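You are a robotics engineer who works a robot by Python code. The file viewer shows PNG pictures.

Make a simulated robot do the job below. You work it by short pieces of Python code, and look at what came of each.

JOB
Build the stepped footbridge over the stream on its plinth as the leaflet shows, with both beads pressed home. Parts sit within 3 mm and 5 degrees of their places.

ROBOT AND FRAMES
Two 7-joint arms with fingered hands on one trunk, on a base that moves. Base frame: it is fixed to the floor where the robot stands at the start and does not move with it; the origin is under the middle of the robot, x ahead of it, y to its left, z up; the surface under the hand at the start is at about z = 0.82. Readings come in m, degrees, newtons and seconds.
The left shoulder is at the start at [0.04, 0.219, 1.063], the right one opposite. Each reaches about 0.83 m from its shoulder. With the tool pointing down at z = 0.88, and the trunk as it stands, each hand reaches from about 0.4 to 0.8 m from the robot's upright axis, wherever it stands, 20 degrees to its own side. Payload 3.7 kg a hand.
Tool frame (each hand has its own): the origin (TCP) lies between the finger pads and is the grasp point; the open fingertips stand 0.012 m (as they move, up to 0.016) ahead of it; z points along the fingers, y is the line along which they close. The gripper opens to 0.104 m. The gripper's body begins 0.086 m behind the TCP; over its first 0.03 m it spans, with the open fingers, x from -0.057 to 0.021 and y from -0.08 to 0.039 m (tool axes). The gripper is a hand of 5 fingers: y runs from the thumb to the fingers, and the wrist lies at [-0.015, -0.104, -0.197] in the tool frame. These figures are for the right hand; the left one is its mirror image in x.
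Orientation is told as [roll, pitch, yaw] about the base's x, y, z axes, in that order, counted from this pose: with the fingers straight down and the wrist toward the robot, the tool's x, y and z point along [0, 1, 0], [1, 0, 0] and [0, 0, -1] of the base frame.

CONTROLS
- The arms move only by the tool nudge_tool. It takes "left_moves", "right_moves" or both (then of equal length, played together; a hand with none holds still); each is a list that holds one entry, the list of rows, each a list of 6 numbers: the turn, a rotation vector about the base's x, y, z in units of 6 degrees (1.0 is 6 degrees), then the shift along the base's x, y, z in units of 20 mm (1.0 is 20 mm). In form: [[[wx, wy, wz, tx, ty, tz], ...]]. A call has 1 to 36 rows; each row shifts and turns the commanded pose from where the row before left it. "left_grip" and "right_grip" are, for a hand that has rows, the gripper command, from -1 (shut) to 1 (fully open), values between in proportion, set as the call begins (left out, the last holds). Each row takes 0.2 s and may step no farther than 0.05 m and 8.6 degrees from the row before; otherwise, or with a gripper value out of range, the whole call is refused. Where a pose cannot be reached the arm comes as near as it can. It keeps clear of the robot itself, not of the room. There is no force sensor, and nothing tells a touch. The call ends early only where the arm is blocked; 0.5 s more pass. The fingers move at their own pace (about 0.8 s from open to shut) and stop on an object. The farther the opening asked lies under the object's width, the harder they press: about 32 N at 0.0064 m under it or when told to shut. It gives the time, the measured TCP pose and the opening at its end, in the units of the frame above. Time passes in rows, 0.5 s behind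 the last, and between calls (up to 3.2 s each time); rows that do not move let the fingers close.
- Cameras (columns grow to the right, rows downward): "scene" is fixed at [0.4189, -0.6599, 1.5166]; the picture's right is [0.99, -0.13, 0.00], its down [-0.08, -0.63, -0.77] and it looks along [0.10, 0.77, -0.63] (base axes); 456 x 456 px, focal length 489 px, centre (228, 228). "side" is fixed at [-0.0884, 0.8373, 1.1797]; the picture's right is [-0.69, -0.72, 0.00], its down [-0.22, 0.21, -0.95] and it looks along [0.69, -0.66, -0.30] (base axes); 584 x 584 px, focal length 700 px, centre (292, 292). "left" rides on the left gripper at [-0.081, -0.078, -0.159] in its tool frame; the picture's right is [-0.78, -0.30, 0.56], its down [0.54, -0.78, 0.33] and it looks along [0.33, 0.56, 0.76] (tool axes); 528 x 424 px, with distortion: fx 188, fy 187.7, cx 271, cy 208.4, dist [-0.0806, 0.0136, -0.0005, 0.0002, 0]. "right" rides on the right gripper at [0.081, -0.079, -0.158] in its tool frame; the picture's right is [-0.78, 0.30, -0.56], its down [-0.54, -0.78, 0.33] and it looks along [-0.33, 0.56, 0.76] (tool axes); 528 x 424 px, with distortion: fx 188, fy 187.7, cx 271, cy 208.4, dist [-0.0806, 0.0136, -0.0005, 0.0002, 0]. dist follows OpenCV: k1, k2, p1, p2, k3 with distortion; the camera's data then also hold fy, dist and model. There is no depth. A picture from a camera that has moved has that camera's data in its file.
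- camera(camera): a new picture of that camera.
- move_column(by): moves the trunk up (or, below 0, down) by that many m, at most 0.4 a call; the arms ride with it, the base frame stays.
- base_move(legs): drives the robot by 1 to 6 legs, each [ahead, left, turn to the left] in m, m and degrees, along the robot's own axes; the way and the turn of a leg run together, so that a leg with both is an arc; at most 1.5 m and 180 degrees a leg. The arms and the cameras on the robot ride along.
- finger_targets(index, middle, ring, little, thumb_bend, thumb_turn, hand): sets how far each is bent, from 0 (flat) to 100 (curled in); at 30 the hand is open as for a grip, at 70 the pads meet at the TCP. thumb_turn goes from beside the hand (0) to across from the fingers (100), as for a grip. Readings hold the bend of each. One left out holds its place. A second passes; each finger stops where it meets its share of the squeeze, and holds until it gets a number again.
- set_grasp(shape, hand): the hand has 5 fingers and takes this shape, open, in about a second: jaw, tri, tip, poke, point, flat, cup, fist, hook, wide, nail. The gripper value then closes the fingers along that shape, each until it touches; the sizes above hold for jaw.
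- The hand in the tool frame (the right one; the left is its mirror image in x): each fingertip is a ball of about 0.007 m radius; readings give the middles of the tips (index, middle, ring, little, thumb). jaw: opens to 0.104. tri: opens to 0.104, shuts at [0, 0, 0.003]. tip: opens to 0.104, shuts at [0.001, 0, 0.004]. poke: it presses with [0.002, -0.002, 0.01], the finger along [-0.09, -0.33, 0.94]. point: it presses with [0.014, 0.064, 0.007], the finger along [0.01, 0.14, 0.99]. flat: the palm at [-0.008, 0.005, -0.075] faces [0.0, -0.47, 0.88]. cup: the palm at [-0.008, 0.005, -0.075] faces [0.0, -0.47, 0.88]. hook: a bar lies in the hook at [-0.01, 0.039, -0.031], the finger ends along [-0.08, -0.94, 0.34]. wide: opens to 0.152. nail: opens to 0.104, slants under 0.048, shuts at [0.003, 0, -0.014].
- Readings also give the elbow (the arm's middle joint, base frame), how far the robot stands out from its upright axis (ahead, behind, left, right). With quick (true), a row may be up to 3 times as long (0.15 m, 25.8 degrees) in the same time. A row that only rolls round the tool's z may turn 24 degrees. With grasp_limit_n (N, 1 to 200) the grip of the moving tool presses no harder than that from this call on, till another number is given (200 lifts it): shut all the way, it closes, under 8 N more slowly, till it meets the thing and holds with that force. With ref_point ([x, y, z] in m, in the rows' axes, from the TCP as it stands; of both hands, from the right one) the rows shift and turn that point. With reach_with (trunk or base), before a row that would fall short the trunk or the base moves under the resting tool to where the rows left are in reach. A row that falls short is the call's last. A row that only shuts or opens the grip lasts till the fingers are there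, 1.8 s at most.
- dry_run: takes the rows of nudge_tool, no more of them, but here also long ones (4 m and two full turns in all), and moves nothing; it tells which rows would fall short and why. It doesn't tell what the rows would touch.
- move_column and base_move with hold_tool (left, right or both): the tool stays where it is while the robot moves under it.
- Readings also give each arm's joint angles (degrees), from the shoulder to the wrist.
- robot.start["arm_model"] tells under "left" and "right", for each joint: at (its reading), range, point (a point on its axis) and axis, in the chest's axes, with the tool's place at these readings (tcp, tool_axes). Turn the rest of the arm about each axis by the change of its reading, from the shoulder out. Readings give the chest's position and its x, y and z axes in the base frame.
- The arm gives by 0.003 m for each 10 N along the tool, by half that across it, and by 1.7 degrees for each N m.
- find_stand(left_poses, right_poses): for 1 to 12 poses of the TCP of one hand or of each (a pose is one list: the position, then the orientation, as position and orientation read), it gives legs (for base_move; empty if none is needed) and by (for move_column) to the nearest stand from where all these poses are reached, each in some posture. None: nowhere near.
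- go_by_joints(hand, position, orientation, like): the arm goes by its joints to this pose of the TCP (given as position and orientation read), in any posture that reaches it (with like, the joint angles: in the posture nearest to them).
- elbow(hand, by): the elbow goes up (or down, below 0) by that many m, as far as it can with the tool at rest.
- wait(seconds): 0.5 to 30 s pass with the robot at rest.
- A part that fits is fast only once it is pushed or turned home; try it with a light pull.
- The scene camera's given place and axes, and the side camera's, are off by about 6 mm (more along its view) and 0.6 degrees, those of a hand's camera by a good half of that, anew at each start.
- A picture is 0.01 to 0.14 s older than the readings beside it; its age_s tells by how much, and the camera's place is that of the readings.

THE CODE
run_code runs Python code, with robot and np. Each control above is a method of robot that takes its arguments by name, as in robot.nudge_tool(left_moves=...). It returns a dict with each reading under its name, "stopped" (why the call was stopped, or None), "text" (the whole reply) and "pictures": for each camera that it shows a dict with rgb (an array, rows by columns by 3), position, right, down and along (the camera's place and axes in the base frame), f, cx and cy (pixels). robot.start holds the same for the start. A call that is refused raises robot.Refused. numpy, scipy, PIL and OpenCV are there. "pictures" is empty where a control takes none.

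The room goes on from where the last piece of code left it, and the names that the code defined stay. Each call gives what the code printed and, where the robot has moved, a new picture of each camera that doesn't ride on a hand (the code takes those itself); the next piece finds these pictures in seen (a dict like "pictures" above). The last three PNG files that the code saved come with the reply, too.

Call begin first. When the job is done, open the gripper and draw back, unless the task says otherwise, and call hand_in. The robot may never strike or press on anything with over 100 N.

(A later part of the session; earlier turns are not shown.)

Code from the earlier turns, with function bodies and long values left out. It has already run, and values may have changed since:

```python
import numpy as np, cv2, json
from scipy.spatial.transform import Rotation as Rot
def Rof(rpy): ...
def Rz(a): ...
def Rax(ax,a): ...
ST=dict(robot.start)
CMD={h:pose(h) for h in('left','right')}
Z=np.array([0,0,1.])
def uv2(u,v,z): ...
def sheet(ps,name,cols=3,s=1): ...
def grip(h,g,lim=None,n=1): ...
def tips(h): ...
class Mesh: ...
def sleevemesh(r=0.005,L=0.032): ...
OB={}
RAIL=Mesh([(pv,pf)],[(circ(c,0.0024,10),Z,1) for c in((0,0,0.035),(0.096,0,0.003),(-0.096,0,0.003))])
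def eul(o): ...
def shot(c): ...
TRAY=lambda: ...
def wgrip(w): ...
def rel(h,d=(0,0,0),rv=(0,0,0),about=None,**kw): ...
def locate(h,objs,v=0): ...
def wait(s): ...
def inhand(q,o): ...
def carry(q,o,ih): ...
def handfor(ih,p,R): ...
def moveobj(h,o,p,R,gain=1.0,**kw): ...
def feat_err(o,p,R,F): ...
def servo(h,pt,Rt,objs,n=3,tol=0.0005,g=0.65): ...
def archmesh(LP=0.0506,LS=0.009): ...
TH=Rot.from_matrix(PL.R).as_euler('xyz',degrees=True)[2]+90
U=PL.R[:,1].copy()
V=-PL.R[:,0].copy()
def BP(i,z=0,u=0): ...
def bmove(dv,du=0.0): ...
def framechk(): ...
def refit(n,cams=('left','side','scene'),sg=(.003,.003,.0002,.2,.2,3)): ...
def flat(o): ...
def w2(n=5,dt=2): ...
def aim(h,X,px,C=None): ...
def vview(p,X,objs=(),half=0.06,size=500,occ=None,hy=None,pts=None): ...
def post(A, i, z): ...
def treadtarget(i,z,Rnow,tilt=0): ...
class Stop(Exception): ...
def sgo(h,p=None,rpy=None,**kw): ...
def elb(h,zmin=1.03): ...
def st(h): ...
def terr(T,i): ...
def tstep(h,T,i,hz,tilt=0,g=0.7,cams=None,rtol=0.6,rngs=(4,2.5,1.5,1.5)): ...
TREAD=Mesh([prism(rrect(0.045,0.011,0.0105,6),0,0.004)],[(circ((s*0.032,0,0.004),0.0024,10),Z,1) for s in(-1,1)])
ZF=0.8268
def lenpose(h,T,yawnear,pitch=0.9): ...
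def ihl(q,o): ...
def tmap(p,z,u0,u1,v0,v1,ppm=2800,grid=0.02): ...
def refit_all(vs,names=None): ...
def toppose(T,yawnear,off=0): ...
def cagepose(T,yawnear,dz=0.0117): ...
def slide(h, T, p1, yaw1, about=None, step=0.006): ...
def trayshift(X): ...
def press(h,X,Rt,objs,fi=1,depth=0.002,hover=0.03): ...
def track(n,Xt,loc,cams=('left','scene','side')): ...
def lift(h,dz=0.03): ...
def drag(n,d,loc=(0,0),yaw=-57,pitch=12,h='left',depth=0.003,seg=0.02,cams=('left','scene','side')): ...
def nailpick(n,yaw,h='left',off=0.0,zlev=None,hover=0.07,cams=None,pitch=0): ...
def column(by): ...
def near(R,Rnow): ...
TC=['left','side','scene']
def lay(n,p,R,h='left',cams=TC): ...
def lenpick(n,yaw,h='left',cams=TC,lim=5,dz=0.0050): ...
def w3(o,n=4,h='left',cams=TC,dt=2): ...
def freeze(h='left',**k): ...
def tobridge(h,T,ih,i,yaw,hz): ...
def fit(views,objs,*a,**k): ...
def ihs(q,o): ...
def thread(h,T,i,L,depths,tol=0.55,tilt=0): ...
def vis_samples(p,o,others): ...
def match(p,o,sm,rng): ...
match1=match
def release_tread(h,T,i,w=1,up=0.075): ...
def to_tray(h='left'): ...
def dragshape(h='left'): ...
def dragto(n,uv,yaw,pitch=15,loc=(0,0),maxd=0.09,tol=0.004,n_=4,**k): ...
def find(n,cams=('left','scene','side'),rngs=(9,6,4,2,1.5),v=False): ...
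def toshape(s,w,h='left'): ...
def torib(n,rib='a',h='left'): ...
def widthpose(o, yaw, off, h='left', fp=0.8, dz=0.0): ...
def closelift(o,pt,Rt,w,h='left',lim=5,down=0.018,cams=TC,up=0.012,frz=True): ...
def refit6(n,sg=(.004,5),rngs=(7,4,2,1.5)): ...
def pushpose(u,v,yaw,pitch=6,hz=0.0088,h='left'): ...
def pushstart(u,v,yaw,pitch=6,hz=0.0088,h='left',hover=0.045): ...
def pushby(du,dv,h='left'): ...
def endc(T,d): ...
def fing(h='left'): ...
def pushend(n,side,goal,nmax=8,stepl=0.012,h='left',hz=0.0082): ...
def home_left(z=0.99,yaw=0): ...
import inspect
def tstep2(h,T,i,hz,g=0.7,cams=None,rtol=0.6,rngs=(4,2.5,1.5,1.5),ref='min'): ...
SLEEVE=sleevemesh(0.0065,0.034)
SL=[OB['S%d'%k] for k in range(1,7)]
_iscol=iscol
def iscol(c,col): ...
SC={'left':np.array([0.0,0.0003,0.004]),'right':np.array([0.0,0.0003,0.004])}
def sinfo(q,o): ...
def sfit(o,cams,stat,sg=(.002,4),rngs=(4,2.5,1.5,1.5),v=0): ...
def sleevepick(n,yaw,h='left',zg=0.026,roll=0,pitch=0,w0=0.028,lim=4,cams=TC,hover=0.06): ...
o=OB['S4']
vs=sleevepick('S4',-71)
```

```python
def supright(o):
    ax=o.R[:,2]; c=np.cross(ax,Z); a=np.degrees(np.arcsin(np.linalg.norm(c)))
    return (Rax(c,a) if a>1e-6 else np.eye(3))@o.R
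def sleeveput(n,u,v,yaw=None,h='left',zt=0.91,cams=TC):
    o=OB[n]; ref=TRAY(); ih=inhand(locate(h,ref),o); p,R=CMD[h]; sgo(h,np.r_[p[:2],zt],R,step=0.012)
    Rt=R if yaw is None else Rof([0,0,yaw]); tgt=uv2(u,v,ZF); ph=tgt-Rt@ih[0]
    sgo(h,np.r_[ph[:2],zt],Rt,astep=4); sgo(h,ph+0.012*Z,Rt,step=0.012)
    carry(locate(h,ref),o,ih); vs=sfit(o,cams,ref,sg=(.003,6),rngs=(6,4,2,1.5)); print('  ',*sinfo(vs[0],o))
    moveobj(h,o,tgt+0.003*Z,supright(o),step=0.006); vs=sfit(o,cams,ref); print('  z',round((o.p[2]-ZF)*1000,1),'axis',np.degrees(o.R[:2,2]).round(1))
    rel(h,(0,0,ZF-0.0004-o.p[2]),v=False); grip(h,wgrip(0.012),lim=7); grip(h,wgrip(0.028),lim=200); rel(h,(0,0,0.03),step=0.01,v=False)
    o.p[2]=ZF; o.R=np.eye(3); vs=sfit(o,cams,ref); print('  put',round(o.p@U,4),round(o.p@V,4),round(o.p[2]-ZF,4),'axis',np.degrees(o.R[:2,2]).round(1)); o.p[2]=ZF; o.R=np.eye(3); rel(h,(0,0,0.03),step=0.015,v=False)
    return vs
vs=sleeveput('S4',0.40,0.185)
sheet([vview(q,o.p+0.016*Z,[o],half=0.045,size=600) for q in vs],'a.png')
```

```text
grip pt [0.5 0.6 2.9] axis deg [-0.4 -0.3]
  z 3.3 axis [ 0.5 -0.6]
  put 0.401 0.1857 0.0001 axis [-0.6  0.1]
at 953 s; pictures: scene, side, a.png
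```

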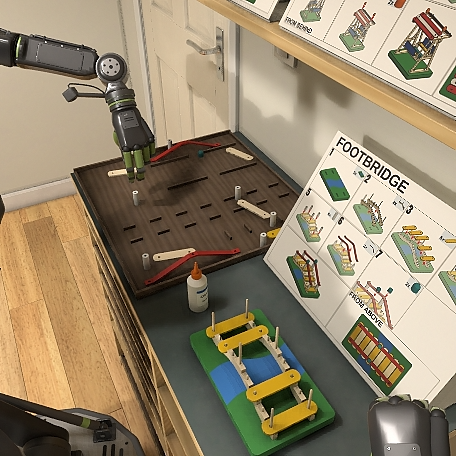

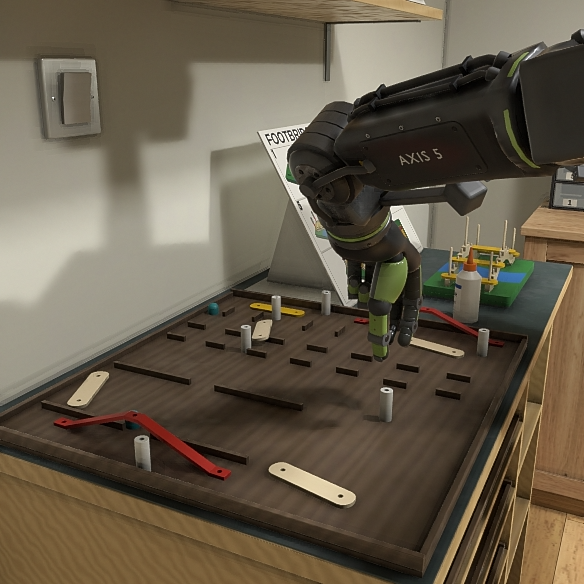

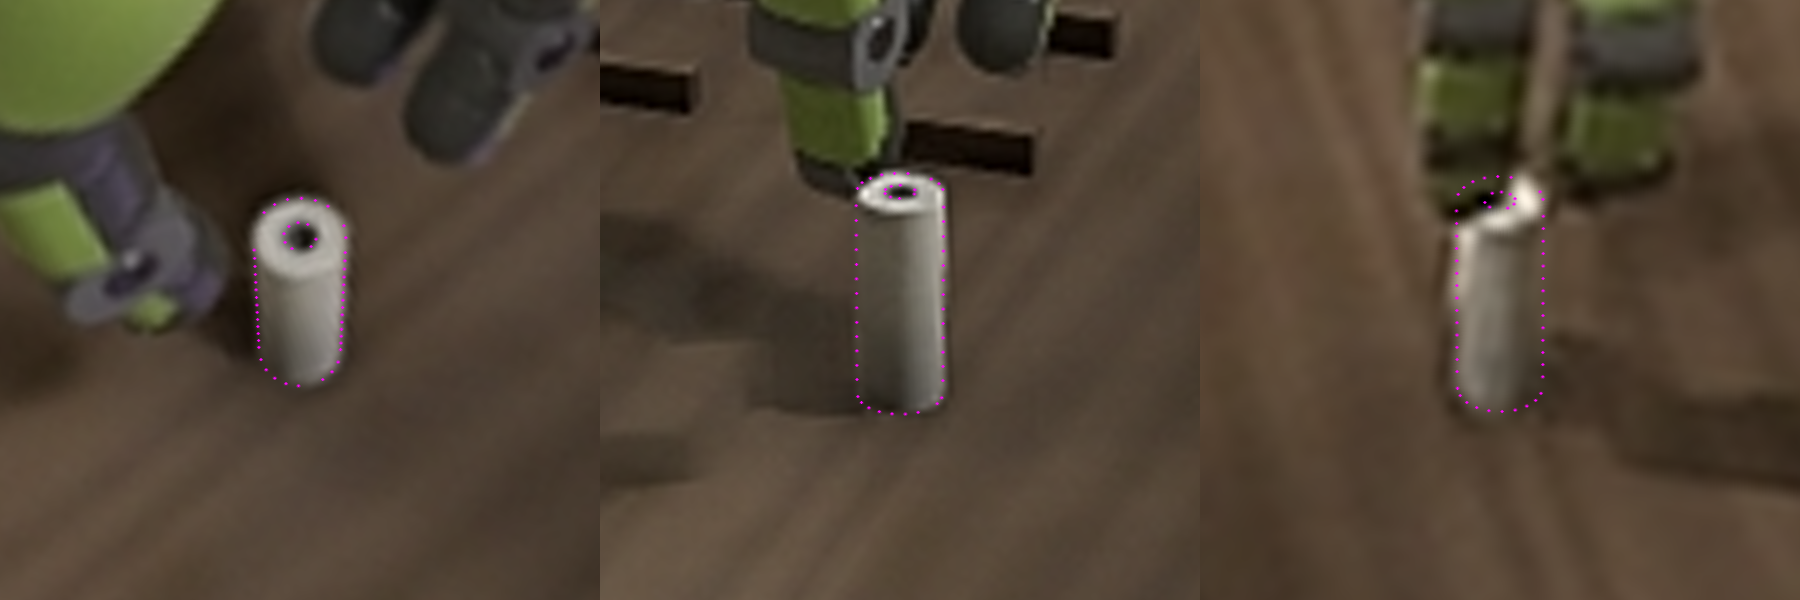

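```python
o=OB['R1']; print(RAIL.V.round(4).tolist()[:40], RAIL.holes, RAIL.thin, RAIL.wsil)
sgo('left',uv2(0.44,-0.02,0.915),(0,0,-71)); st('left')
vs=[shot(c) for c in TC]
fit(vs,TRAY()+[o],{o:[.003,.003,.002,1,1,2]},v=1,occ=SL); print(o.p@U,o.p@V,o.p[2]-ZF,eul(o))
sheet([vview(q,o.p+0.016*Z,[o],half=0.12,size=1500,hy=0.045) for q in vs],'a.png',cols=1)
```

```text
[[-0.009, 0.006, 0.035], [-0.087, 0.006, 0.003], [-0.105, 0.006, 0.003], [-0.105, 0.006, 0.0], [-0.087, 0.006, 0.0], [-0.009, 0.006, 0.032], [0.009, 0.006, 0.032], [0.087, 0.006, 0.0], [0.105, 0.006, 0.0], [0.105, 0.006, 0.003], [0.087, 0.006, 0.003], [0.009, 0.006, 0.035], [-0.009, -0.006, 0.035], [-0.087, -0.006, 0.003], [-0.105, -0.006, 0.003], [-0.105, -0.006, 0.0], [-0.087, -0.006, 0.0], [-0.009, -0.006, 0.032], [0.009, -0.006, 0.032], [0.087, -0.006, 0.0], [0.105, -0.006, 0.0], [0.105, -0.006, 0.003], [0.087, -0.006, 0.003], [0.009, -0.006, 0.035]] [] [[0.    0.    0.003]
 [0.    0.    0.003]
 [0.    0.    0.003]
 [0.    0.    0.003]
 [0.    0.    0.003]
 [0.    0.    0.003]
 [0.    0.    0.003]
 [0.    0.    0.003]
 [0.    0.    0.003]
 [0.    0.    0.003]
 [0.    0.    0.003]
 [0.    0.    0.003]
 [0.    0.    0.003]
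 [0.    0.    0.003]
 [0.    0.    0.003]
 [0.    0.    0.003]
 [0.    0.    0.003]
 [0.    0.    0.003]
 [0.    0.    0.003]
 [0.    0.    0.003]
 [0.    0.    0.   ]
 [0.    0.    0.   ]
 [0.    0.    0.   ]
 [0.    0.    0.   ]
 [0.    0.    0.   ]
 [0.    0.    0.   ]
 [0.    0.    0.   ]
 [0.    0.    0.   ]
 [0.    0.    0.   ]
 [0.    0.    0.   ]
 [0.    0.    0.   ]
 [0.    0.    0.   ]
 [0.    0.    0.   ]
 [0.    0.    0.   ]
 [0.    0.    0.   ]
 [0.    0.    0.   ]
 [0.    0.    0.   ]
 [0.    0.    0.   ]
 [0.    0.    0.   ]
 [0.    0.    0.   ]
 [0.    0.    0.   ]
 [0.    0.    0.   ]
 [0.    0.    0.   ]
 [0.    0.    0.   ]] 1.0
left [0.424 0.124 0.919] elbow [0.189, 0.4141, 1.1979] q [94.8, 71.9, -111.6, 116.6, 106.7, -42.2, -38.7] clear (np.float64(0.039), 'tray')
 fit 0w:96/96(0.07) 0w:96/96(0.23) 0y:43/90(0.29) 0r:154/202(0.19) 1w:92/98(0.11) 1w:88/92(0.12) 1w:97/97(0.14) 1w:68/98(0.08) 1y:82/84(0.20) 1r:166/190(0.23) 2w:98/98(0.21) 2w:93/93(0.09) 2w:73/73(0.18) 2w:96/96(0.23) 2y:32/93(0.22) 2r:189/202(0.38)
0.43578309950384986 -0.07623764197917443 0.0009769663699430442 [   1.     0.1 -159.9]
at 956 s; pictures: scene, side, a.png
```

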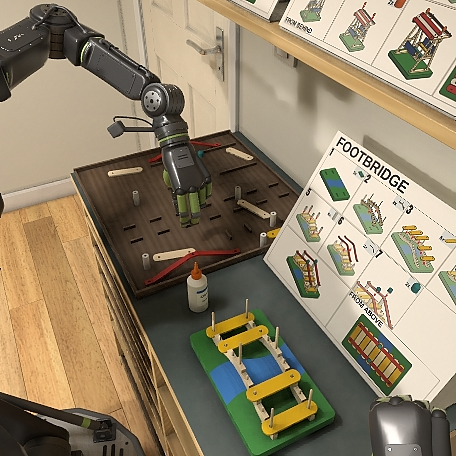

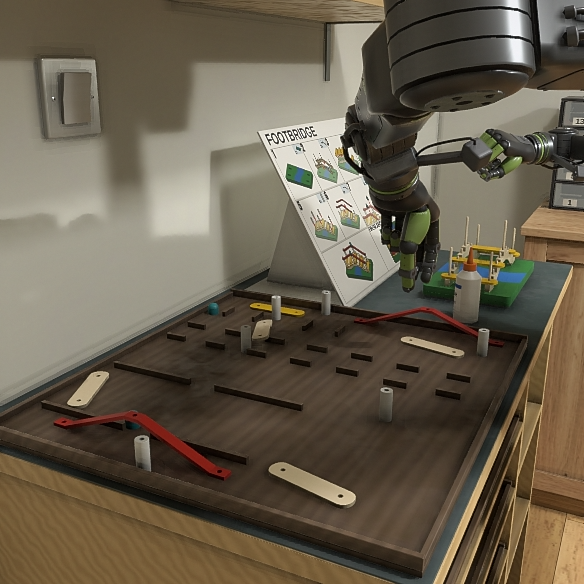

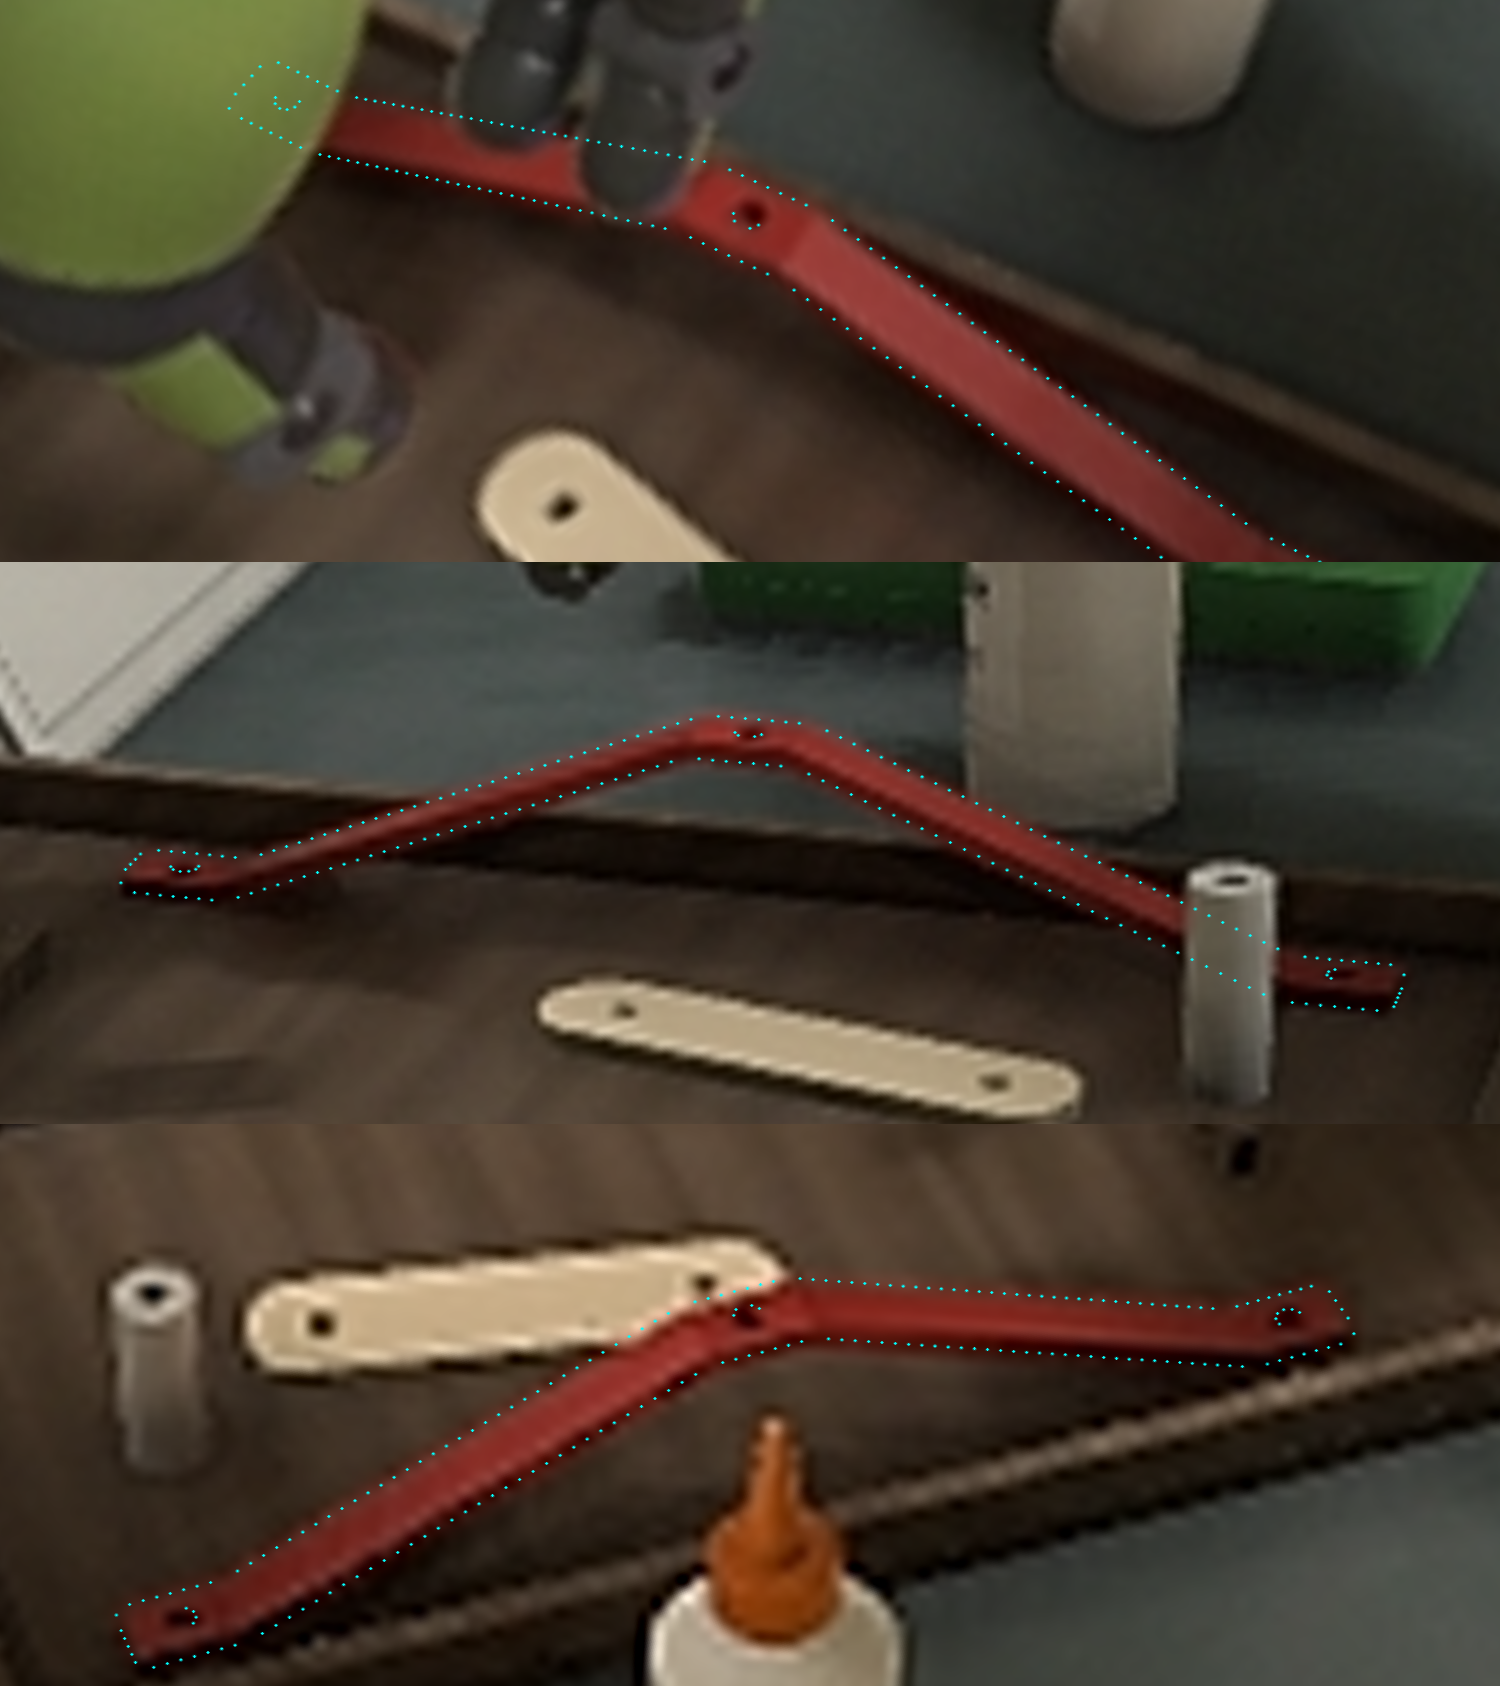

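```python
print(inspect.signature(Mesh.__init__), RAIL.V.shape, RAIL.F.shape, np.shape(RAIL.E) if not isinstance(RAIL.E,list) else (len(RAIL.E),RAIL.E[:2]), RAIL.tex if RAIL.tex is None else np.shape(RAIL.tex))
print(np.array(RAIL.tex)[:3] if RAIL.tex is not None else None)
print(TREAD.holes, np.shape(TREAD.tex), TREAD.wsil, np.unique(TREAD.thin,axis=0), SLEEVE.holes,np.shape(SLEEVE.tex))
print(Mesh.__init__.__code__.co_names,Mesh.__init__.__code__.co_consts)
```

```text
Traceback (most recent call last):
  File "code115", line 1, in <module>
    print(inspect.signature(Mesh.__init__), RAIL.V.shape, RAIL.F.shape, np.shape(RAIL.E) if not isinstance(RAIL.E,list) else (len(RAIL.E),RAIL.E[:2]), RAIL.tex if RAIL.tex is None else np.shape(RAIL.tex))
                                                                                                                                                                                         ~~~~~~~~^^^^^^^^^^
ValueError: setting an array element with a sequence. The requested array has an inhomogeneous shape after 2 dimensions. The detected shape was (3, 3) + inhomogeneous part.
at 956 s; pictures: none, as the robot has not moved
```

```python
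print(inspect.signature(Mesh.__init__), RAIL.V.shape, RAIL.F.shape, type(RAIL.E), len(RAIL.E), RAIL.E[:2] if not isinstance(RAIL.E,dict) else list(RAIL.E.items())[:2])
print([ (np.shape(t[0]),t[0][:2],t[1:]) for t in RAIL.tex])
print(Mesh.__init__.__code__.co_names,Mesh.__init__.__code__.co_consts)
print(RAIL.thin.shape)
```

```text
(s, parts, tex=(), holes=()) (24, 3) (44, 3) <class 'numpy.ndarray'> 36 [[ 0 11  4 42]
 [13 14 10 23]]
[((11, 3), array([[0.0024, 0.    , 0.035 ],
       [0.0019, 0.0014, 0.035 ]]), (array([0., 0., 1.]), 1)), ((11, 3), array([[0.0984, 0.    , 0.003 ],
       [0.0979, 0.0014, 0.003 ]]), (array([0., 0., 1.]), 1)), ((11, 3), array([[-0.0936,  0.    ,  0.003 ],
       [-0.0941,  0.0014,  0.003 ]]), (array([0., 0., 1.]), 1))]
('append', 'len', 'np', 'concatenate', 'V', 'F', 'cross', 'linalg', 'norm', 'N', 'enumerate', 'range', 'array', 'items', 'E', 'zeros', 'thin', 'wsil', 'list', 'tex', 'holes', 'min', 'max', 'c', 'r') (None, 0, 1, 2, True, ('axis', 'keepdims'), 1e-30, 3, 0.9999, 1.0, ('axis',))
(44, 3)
at 956 s; pictures: none, as the robot has not moved
```

```python
import copy
RAIL4=copy.deepcopy(RAIL); Vr=RAIL4.V.copy(); top=np.isclose(Vr[:,2],0.035)|np.isclose(Vr[:,2],0.003); Vr[top,2]+=0.001; RAIL4.V=Vr
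RAIL4.tex=[(t[0]+[0,0,0.001],)+tuple(t[1:]) for t in RAIL.tex]; RAIL4.thin=RAIL.thin*4/3
for n in('R1','R2'): OB[n].m=RAIL4; flat(OB[n])
fit(vs,TRAY()+[o],{o:[.003,.003,.002,1,1,2]},v=1,occ=SL); print(o.p@U,o.p@V,o.p[2]-ZF,eul(o)); flat(o)
def rinfo(q,o):
    ih=inhand(q,o); Rr=ih[1]; c=ih[0]+Rr[:,2]*0.034
    if Rr[0,0]<0: Rr=Rr@Rz(180)
    return 'crown',(c*1000).round(1),'rot',np.degrees(Rot.from_matrix(Rr@np.diag([1.,-1,-1])).as_rotvec()).round(1)
def rfit(o,cams,stat,sg=(.002,3),rngs=(4,2.5,1.5,1.5),v=0):
    vs=[shot(c) for c in cams]; fit(vs,[o]+stat,{o:[sg[0]]*3+[sg[1]]*3},v=v,rngs=rngs); return vs
RC=np.array([0.0,-0.0003,0.0030])
def railpose(o,yaw):
    y0=eul(o)[2]+90; y0+=180*round((yaw-y0)/180); Rt=Rof([0,0,y0]); return o.W([0,0,0.034])-Rt@RC,Rt
def railpick(n,yaw,h='left',w0=0.026,lim=5,cams=TC,hover=0.05,w1=0.006):
    o=OB[n]; toshape('tri',w0,h); ref=TRAY(); pt,Rt=railpose(o,yaw)
    sgo(h,pt+hover*Z,Rt); sgo(h,pt+0.02*Z,Rt,step=0.012)
    vs=[shot(c) for c in cams]; fit(vs,ref+[o],{o:[.002,.002,.00001,.001,.001,1]},v=0,rngs=(4,2.5,1.5)); pt,Rt=railpose(o,yaw)
    servo(h,pt+0.02*Z,Rt,ref+[o],1,0.001); rel(h,(0,0,-0.02),step=0.007,v=False); servo(h,pt,Rt,ref+[o],4,0.0005)
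    grip(h,wgrip(0.018)); print((tips(h)[[0,1,4]]*1000).round(1).tolist()); grip(h,wgrip(w1),lim=lim); wait(1); print('  w',ST[h+'_gripper_width'],(tips(h)[[0,1,4]]*1000).round(1).tolist())
    vs=rfit(o,cams,ref); ih=inhand(vs[0],o); print('  ',*rinfo(vs[0],o))
    rel(h,(0,0,0.006),step=0.003,v=False); carry(locate(h,ref),o,ih); vs=rfit(o,cams,ref,rngs=(6,4,2,1.5)); print('  lifted',ST[h+'_gripper_width'],*rinfo(vs[0],o),'z',round((o.p[2]-ZF)*1000,1))
    return vs
vs=railpick('R1',-71)
sheet([vview(q,o.p+0.03*Z,[o],half=0.06,size=640) for q in vs],'a.png',cols=3)
```

```text
fit 0w:96/96(0.07) 0w:96/96(0.17) 0y:43/90(0.25) 0r:147/208(0.14) 1w:92/98(0.10) 1w:88/92(0.12) 1w:97/97(0.14) 1w:68/98(0.08) 1y:82/84(0.19) 1r:164/197(0.20) 2w:98/98(0.23) 2w:93/94(0.09) 2w:74/75(0.17) 2w:96/96(0.21) 2y:32/93(0.21) 2r:197/209(0.18)
0.43568493513452405 -0.07614930995106269 -6.869384896968089e-05 [   0.5    0.  -159.9]
  servo 1 err mm [-0.4   1.01 -1.25] deg [0.17 0.13 0.04] sd [0.13 0.11 0.23]
  servo 1 err mm [-0.16 -0.32  0.2 ] deg [0.22 0.17 0.08] sd [0.12 0.08 0.2 ]
[[-7.2, 13.7, 2.9], [8.7, 13.1, 2.7], [-0.5, -8.8, -0.7]]
  w 0.0153 [[-8.6, 14.4, 3.6], [8.7, 13.1, 2.7], [-0.7, -9.6, 2.6]]
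   crown [-0.3  0.7  3. ] rot [ 1.3 -0.1 -2.1]
  lifted 0.0152 crown [-0.3  0.7  3.5] rot [ 1.2 -1.6  0.2] z 5.4
at 966 s; pictures: scene, side, a.png
```

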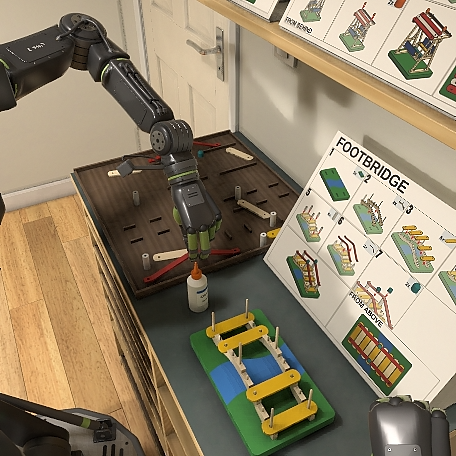

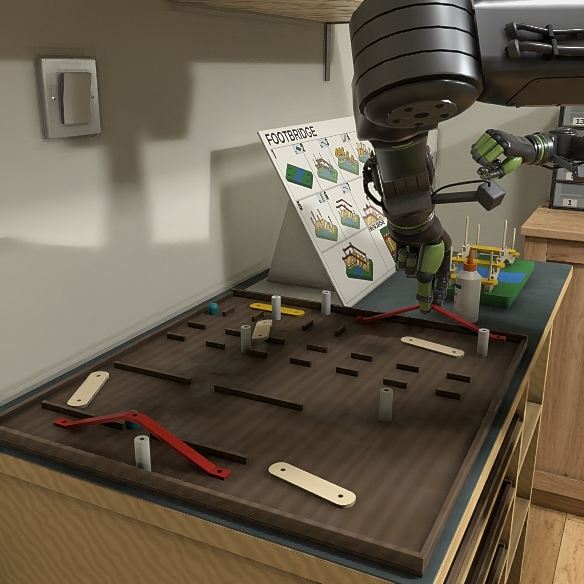

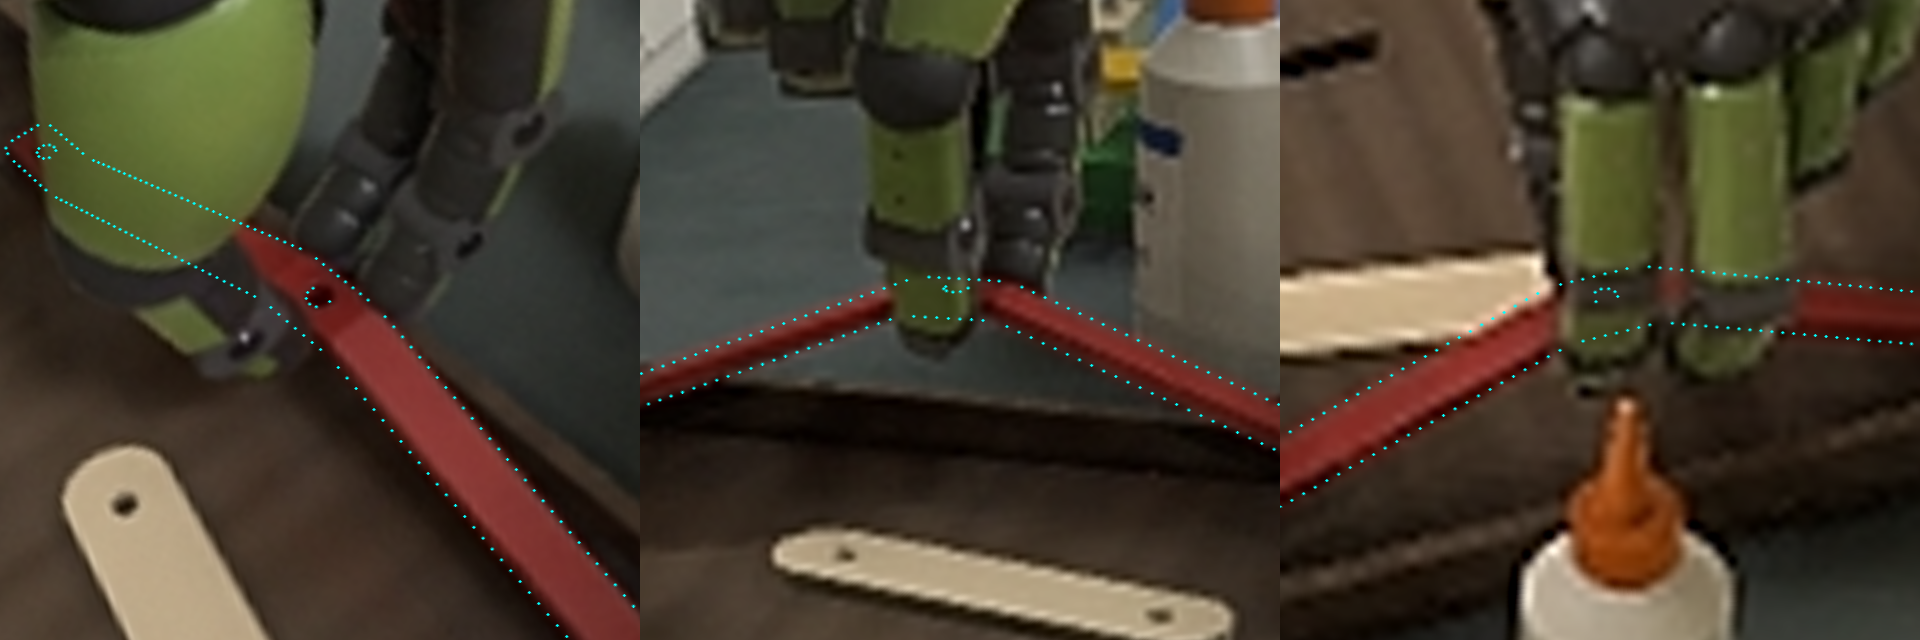

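```python
for k in range(3):
    wait(2); vs=rfit(o,TC,TRAY()); print(*rinfo(vs[0],o),ST['left_gripper_width'],(tips('left')[[0,1,4]]*1000).round(1).tolist(),ST['left_bend'])
print(wait(0.5)['text'])
```

```text
crown [-0.3  0.7  3.5] rot [ 1.4 -1.6  0.2] 0.0152 [[-9.8, 13.2, 2.7], [9.1, 14.4, 2.4], [-0.7, -9.6, 2.6]] [66.0, 65.0, 100.0, 100.0, 65.0, 100.0]
crown [-0.3  0.9  3.8] rot [ 2.5  1.1 -1.3] 0.0142 [[-8.2, 14.2, 3.9], [9.1, 14.4, 2.4], [-0.4, -10.1, 2.1]] [65.0, 65.0, 100.0, 100.0, 65.0, 100.0]
crown [-0.3  0.8  4.1] rot [ 3.1 -2.4  0.7] 0.0123 [[-7.9, 12.8, 4.5], [9.5, 14.3, 3.8], [0.3, -10.7, 1.7]] [66.0, 65.0, 100.0, 100.0, 66.0, 100.0]
time: 972.9
left_position: [0.4367, 0.0711, 0.8685]
left_orientation: [0.1, -0.3, -69.8]
left_gripper_width: 0.0117
left_shape: tri
left_bend: [66.0, 65.0, 100.0, 100.0, 66.0, 100.0]
left_fingertips: [[-0.0079, 0.0128, 0.0045], [0.0095, 0.0143, 0.0038], [0.0253, -0.0049, -0.0643], [0.0372, -0.0061, -0.0699], [0.0003, -0.0107, 0.0017]]
left_joint angles: [91.6, 60.5, -116.6, 114.4, 96.0, -31.4, -25.3]
left_elbow: [0.243, 0.3858, 1.1876]
right_position: [0.6608, -0.3714, 0.9715]
right_orientation: [-34.1, -43.3, 94.8]
right_gripper_width: 0.0001
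right_shape: fist
right_bend: [100.0, 100.0, 100.0, 100.0, 86.0, 85.0]
right_fingertips: [[0.0062, -0.0054, -0.0577], [-0.0104, -0.0071, -0.0577], [-0.0248, -0.0099, -0.0626], [-0.0373, -0.0089, -0.0679], [0.0185, 0.0181, -0.0193]]
right_joint angles: [53.2, 37.2, -30.3, 41.1, 132.1, -78.8, -115.0]
right_elbow: [0.293, -0.5035, 1.0491]
trunk travel left (down, up): [-0.43, 0.041]
robot x, y, heading: [0.0353, -0.1036, 0.4]
stands out: [0.654, 0.324, 0.56, 0.522]
chest position: [0.0364, -0.1002, 1.1899]
chest axes: [[1.0, 0.0017, -0.0025], [-0.0017, 1.0, 0.0002], [0.0025, -0.0002, 1.0]]
at 973 s; pictures: scene, side
```

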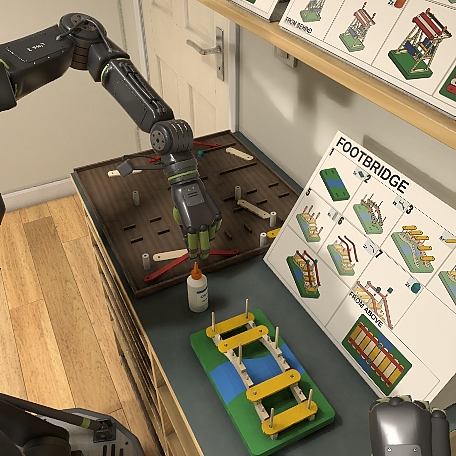

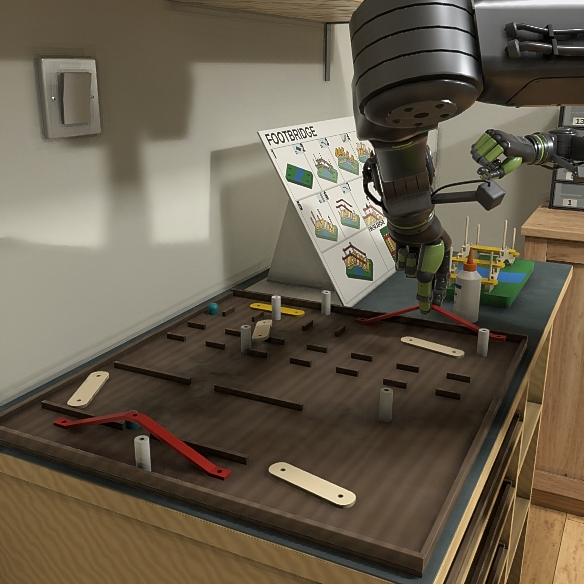

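```python
freeze()
for k in range(4):
    vs=rfit(o,TC,TRAY()); print(*rinfo(vs[0],o),ST['left_gripper_width'],(tips('left')[[0,1,4]]*1000).round(1).tolist(),ST['left_bend'],'z',round((o.p[2]-ZF)*1000,1)); wait(2)
```

```text
crown [-0.5  0.8  3.9] rot [ 2.8 -2.7 -0.1] 0.01 [[-7.9, 12.8, 4.5], [9.5, 14.3, 3.8], [-1.2, -9.6, 2.1]] [65.0, 65.0, 100.0, 100.0, 66.0, 100.0] z 5.1
crown [-0.5  0.9  4. ] rot [ 3.  -2.8 -0.1] 0.01 [[-7.9, 12.8, 4.5], [9.5, 14.3, 3.8], [-1.2, -9.6, 2.1]] [65.0, 65.0, 100.0, 100.0, 66.0, 100.0] z 5.1
crown [-0.5  0.9  4. ] rot [ 2.9 -2.7 -0.1] 0.01 [[-7.9, 12.8, 4.5], [9.5, 14.3, 3.8], [-1.2, -9.6, 2.1]] [65.0, 65.0, 100.0, 100.0, 66.0, 100.0] z 5.1
crown [-0.5  0.9  4. ] rot [ 3.  -2.8 -0.1] 0.01 [[-7.9, 12.8, 4.5], [9.5, 14.3, 3.8], [-1.2, -9.6, 2.1]] [65.0, 65.0, 100.0, 100.0, 66.0, 100.0] z 5.1
at 982 s; pictures: scene, side
```

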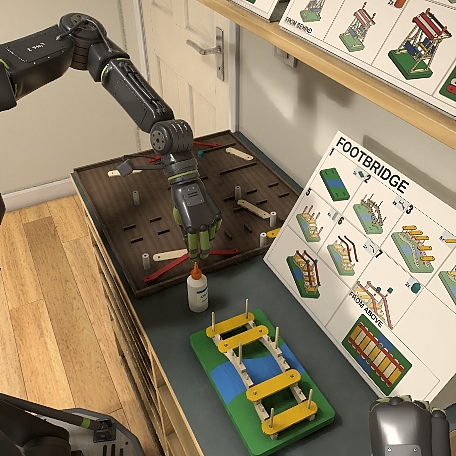

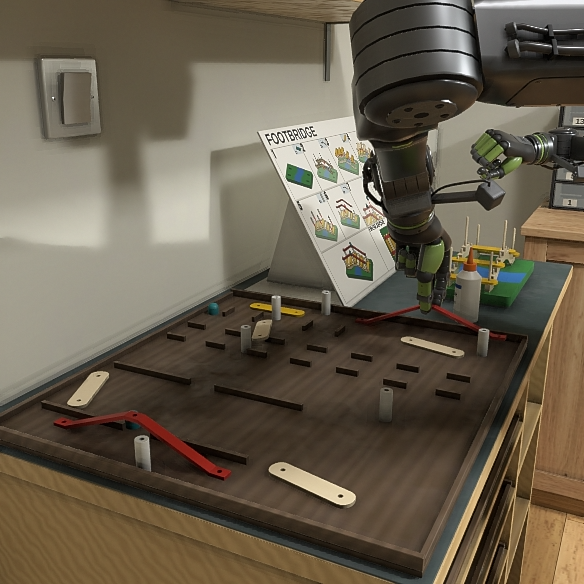

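```python
def railput(n,u,v,yawrail,h='left',zt=0.92,cams=TC):
    o=OB[n]; ref=TRAY(); ih=inhand(locate(h,ref),o); p,R=CMD[h]; sgo(h,np.r_[p[:2],zt],R,step=0.01)
    RR=near(Rz(yawrail),o.R); tgt=uv2(u,v,ZF); ph,Rh=handfor(ih,tgt,RR)
    sgo(h,np.r_[ph[:2],zt],Rh,astep=3,step=0.02); sgo(h,ph+0.02*Z,Rh,step=0.01); st(h)
    carry(locate(h,ref),o,ih); vs=rfit(o,cams,ref,sg=(.003,5),rngs=(7,4,2,1.5)); print('  ',*rinfo(vs[0],o))
    moveobj(h,o,tgt+0.003*Z,RR,step=0.006); vs=rfit(o,cams,ref); print('  z',round((o.p[2]-ZF)*1000,1),eul(o))
    rel(h,(0,0,ZF-0.0004-o.p[2]),v=False); grip(h,wgrip(0.03),lim=200); rel(h,(0,0,0.03),step=0.01,v=False)
    flat(o); vs=rfit(o,cams,ref); print('  put',round(o.p@U,4),round(o.p@V,4),round(o.p[2]-ZF,4),eul(o)); flat(o); rel(h,(0,0,0.03),step=0.015,v=False)
    return vs
vs=railput('R1',0.615,0.162,TH)
sheet([vview(q,o.p+0.03*Z,[o],half=0.12,size=640) for q in vs],'a.png',cols=3)
```

```text
left [0.528 0.357 0.888] elbow [0.2228, 0.3962, 1.1697] q [81.5, 65.1, -101.1, 55.8, 140.6, -69.1, -97.0] clear (np.float64(0.009), 'tray')
   crown [-0.7  0.8  3.7] rot [ 3.4 -3.1  0.2]
  z 1.5 [  -0.2   -0.4 -161.1]
  put 0.614 0.1613 0.0002 [   0.1   -0.1 -161.2]
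at 994 s; pictures: scene, side, a.png
```

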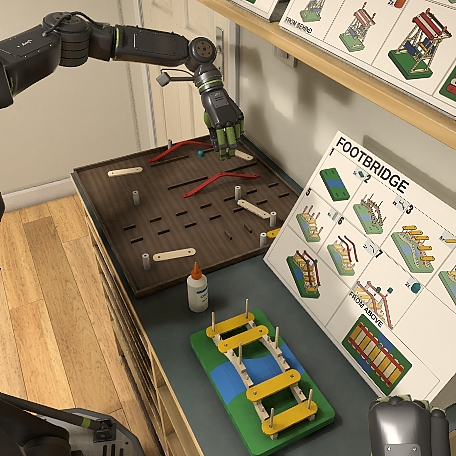

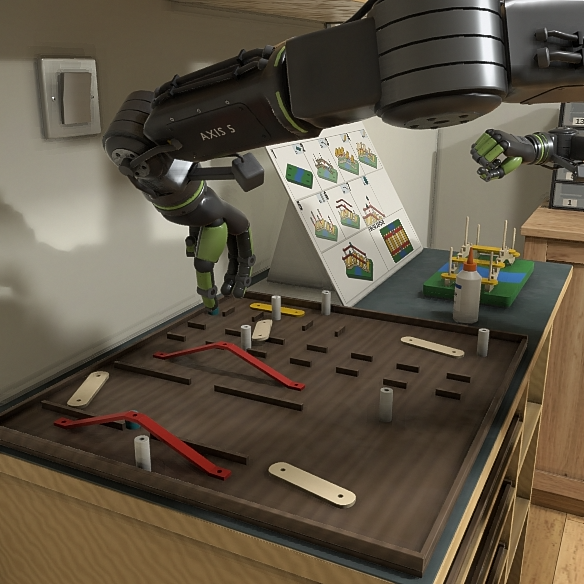

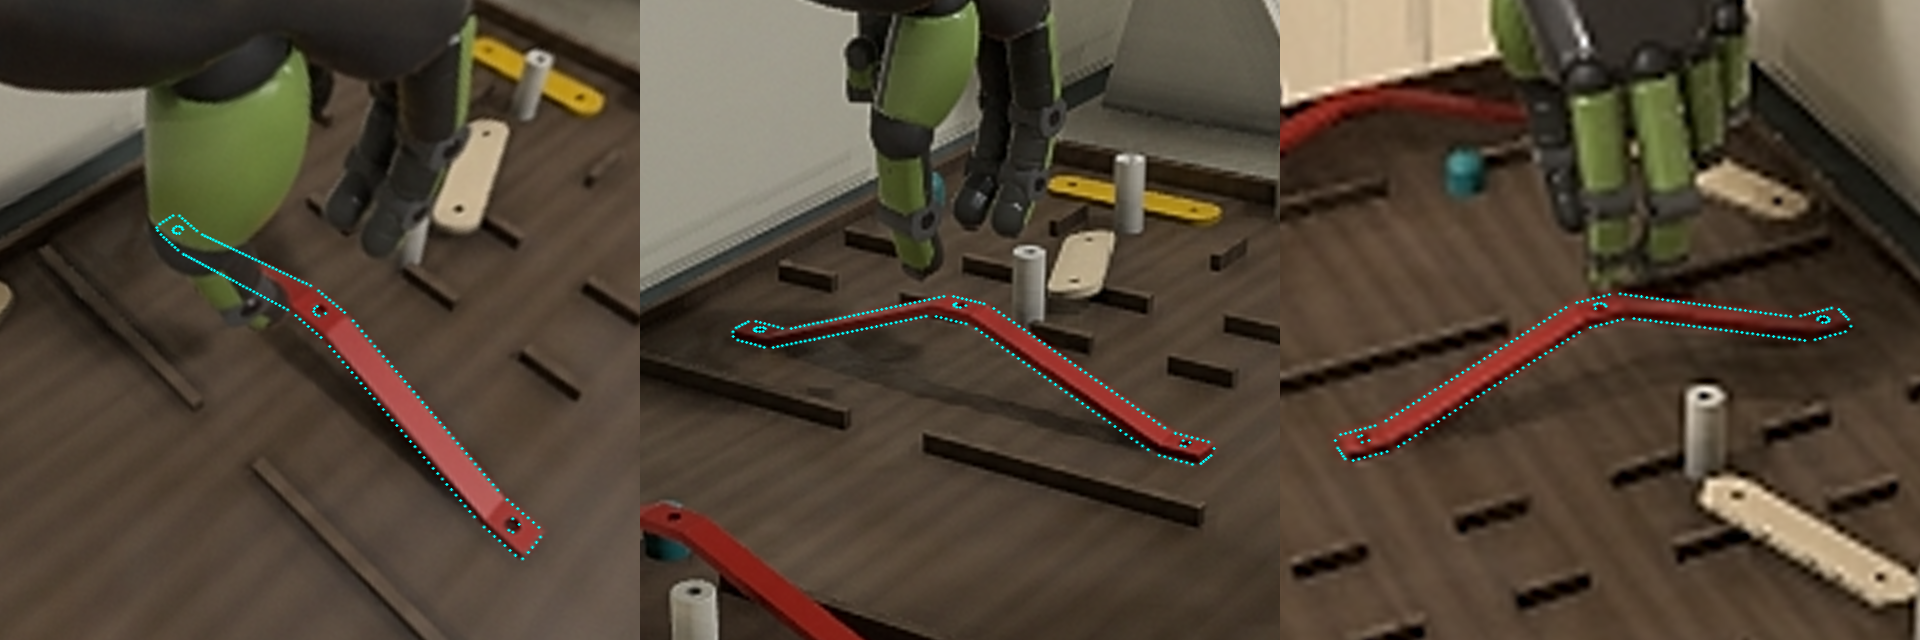

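```python
sgo('left',uv2(0.47,0.05,0.93),(0,0,-75)); toshape('nail',0.032); st('left')
vs=nailpick('N3',-80)
o=OB['N3']
sheet([vview(q,o.p,[o],half=0.07,size=640) for q in vs],'a.png',cols=3)
```

```text
left [0.428 0.199 0.934] elbow [0.1514, 0.4248, 1.1939] q [93.0, 78.8, -105.1, 107.6, 119.0, -54.9, -59.4] clear (np.float64(0.054), 'tray')
  servo 1 err mm [ 0.41  1.34 -0.45] deg [0.29 0.01 0.11] sd [0.27 0.26 0.53]
  servo 2 err mm [-0.3   0.11  0.49] deg [ 0.26 -0.03  0.08] sd [0.3  0.3  0.59]
  down [ 0.  -0.3 -0.8]
  w 0.0166
   (array([-2.1, -1. , -6. ]), array([ 9.5, -0.5,  0.8]))
  lifted w 0.0166 0.0175 (array([-2.4, -1.5, -5.6]), array([-1.2,  3.6,  0.2])) z 14.3
at 1008 s; pictures: scene, side, a.png
```

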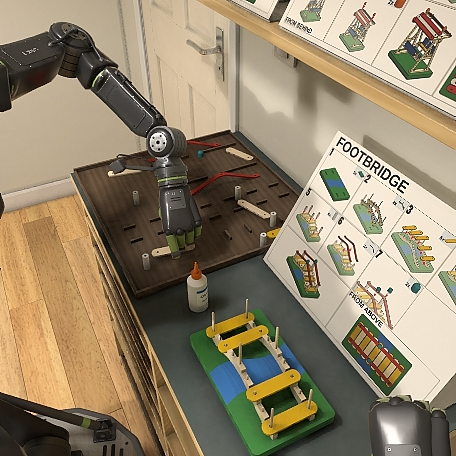

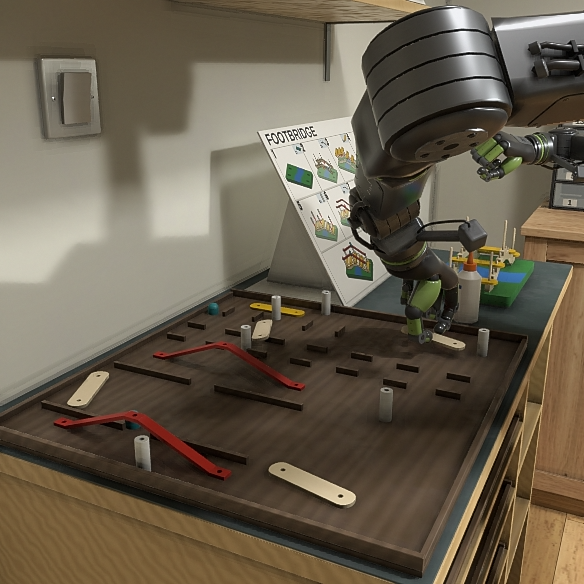

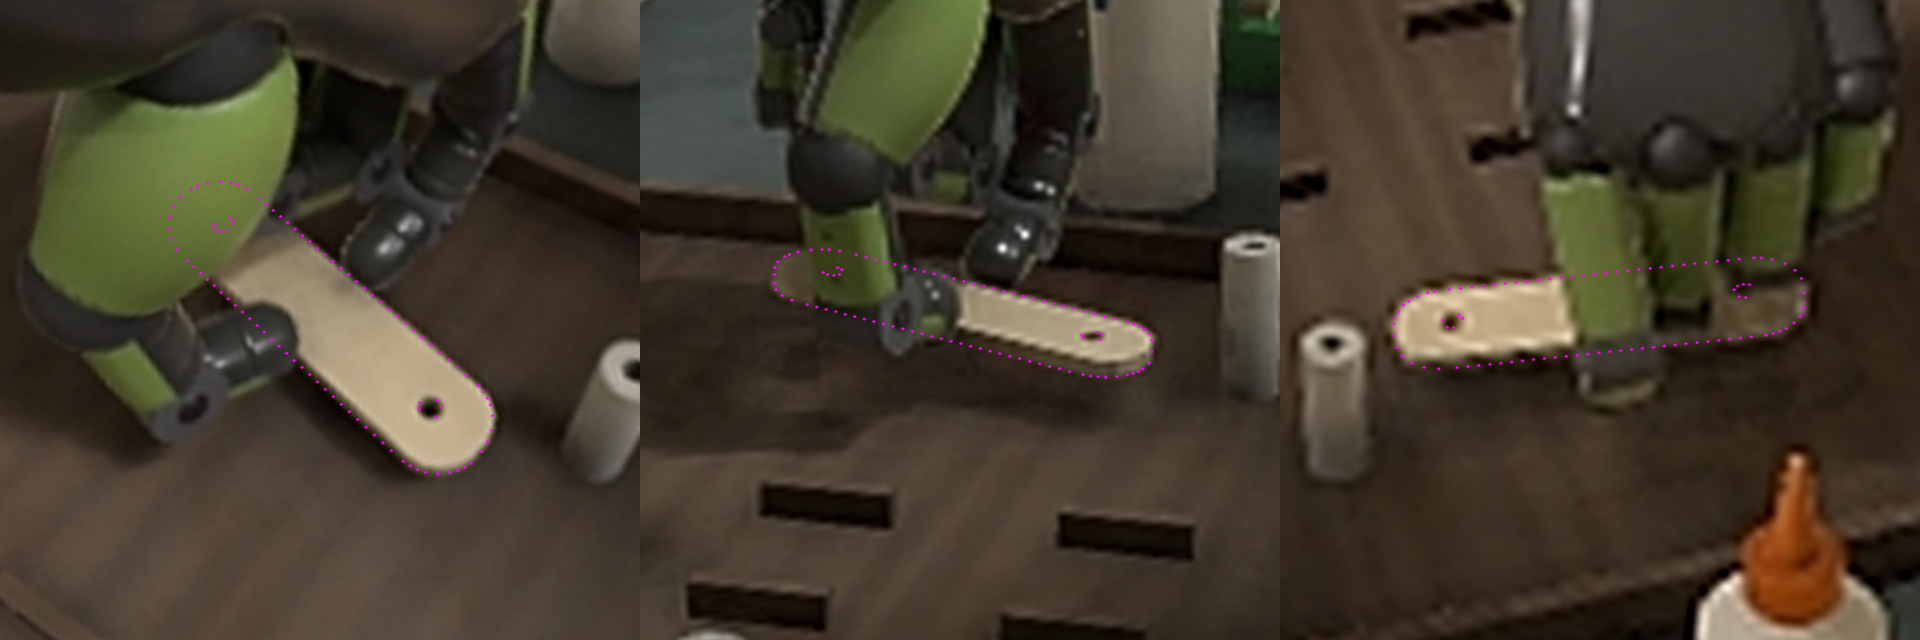

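```python
vs=torib('N3','b'); st('left')
sheet([vview(q,o.p,[o],half=0.07,size=640) for q in vs],'a.png',cols=3)
```

```text
laid (array([ 0.05, -0.91,  0.  ]), array([ 0.32, -0.16,  0.84]))
left [0.486 0.252 0.873] elbow [0.166, 0.4191, 1.1715] q [79.2, 76.0, -99.8, 112.8, 52.2, -53.5, 73.9] clear (np.float64(-0.009), 'tray')
at 1021 s; pictures: scene, side, a.png
```

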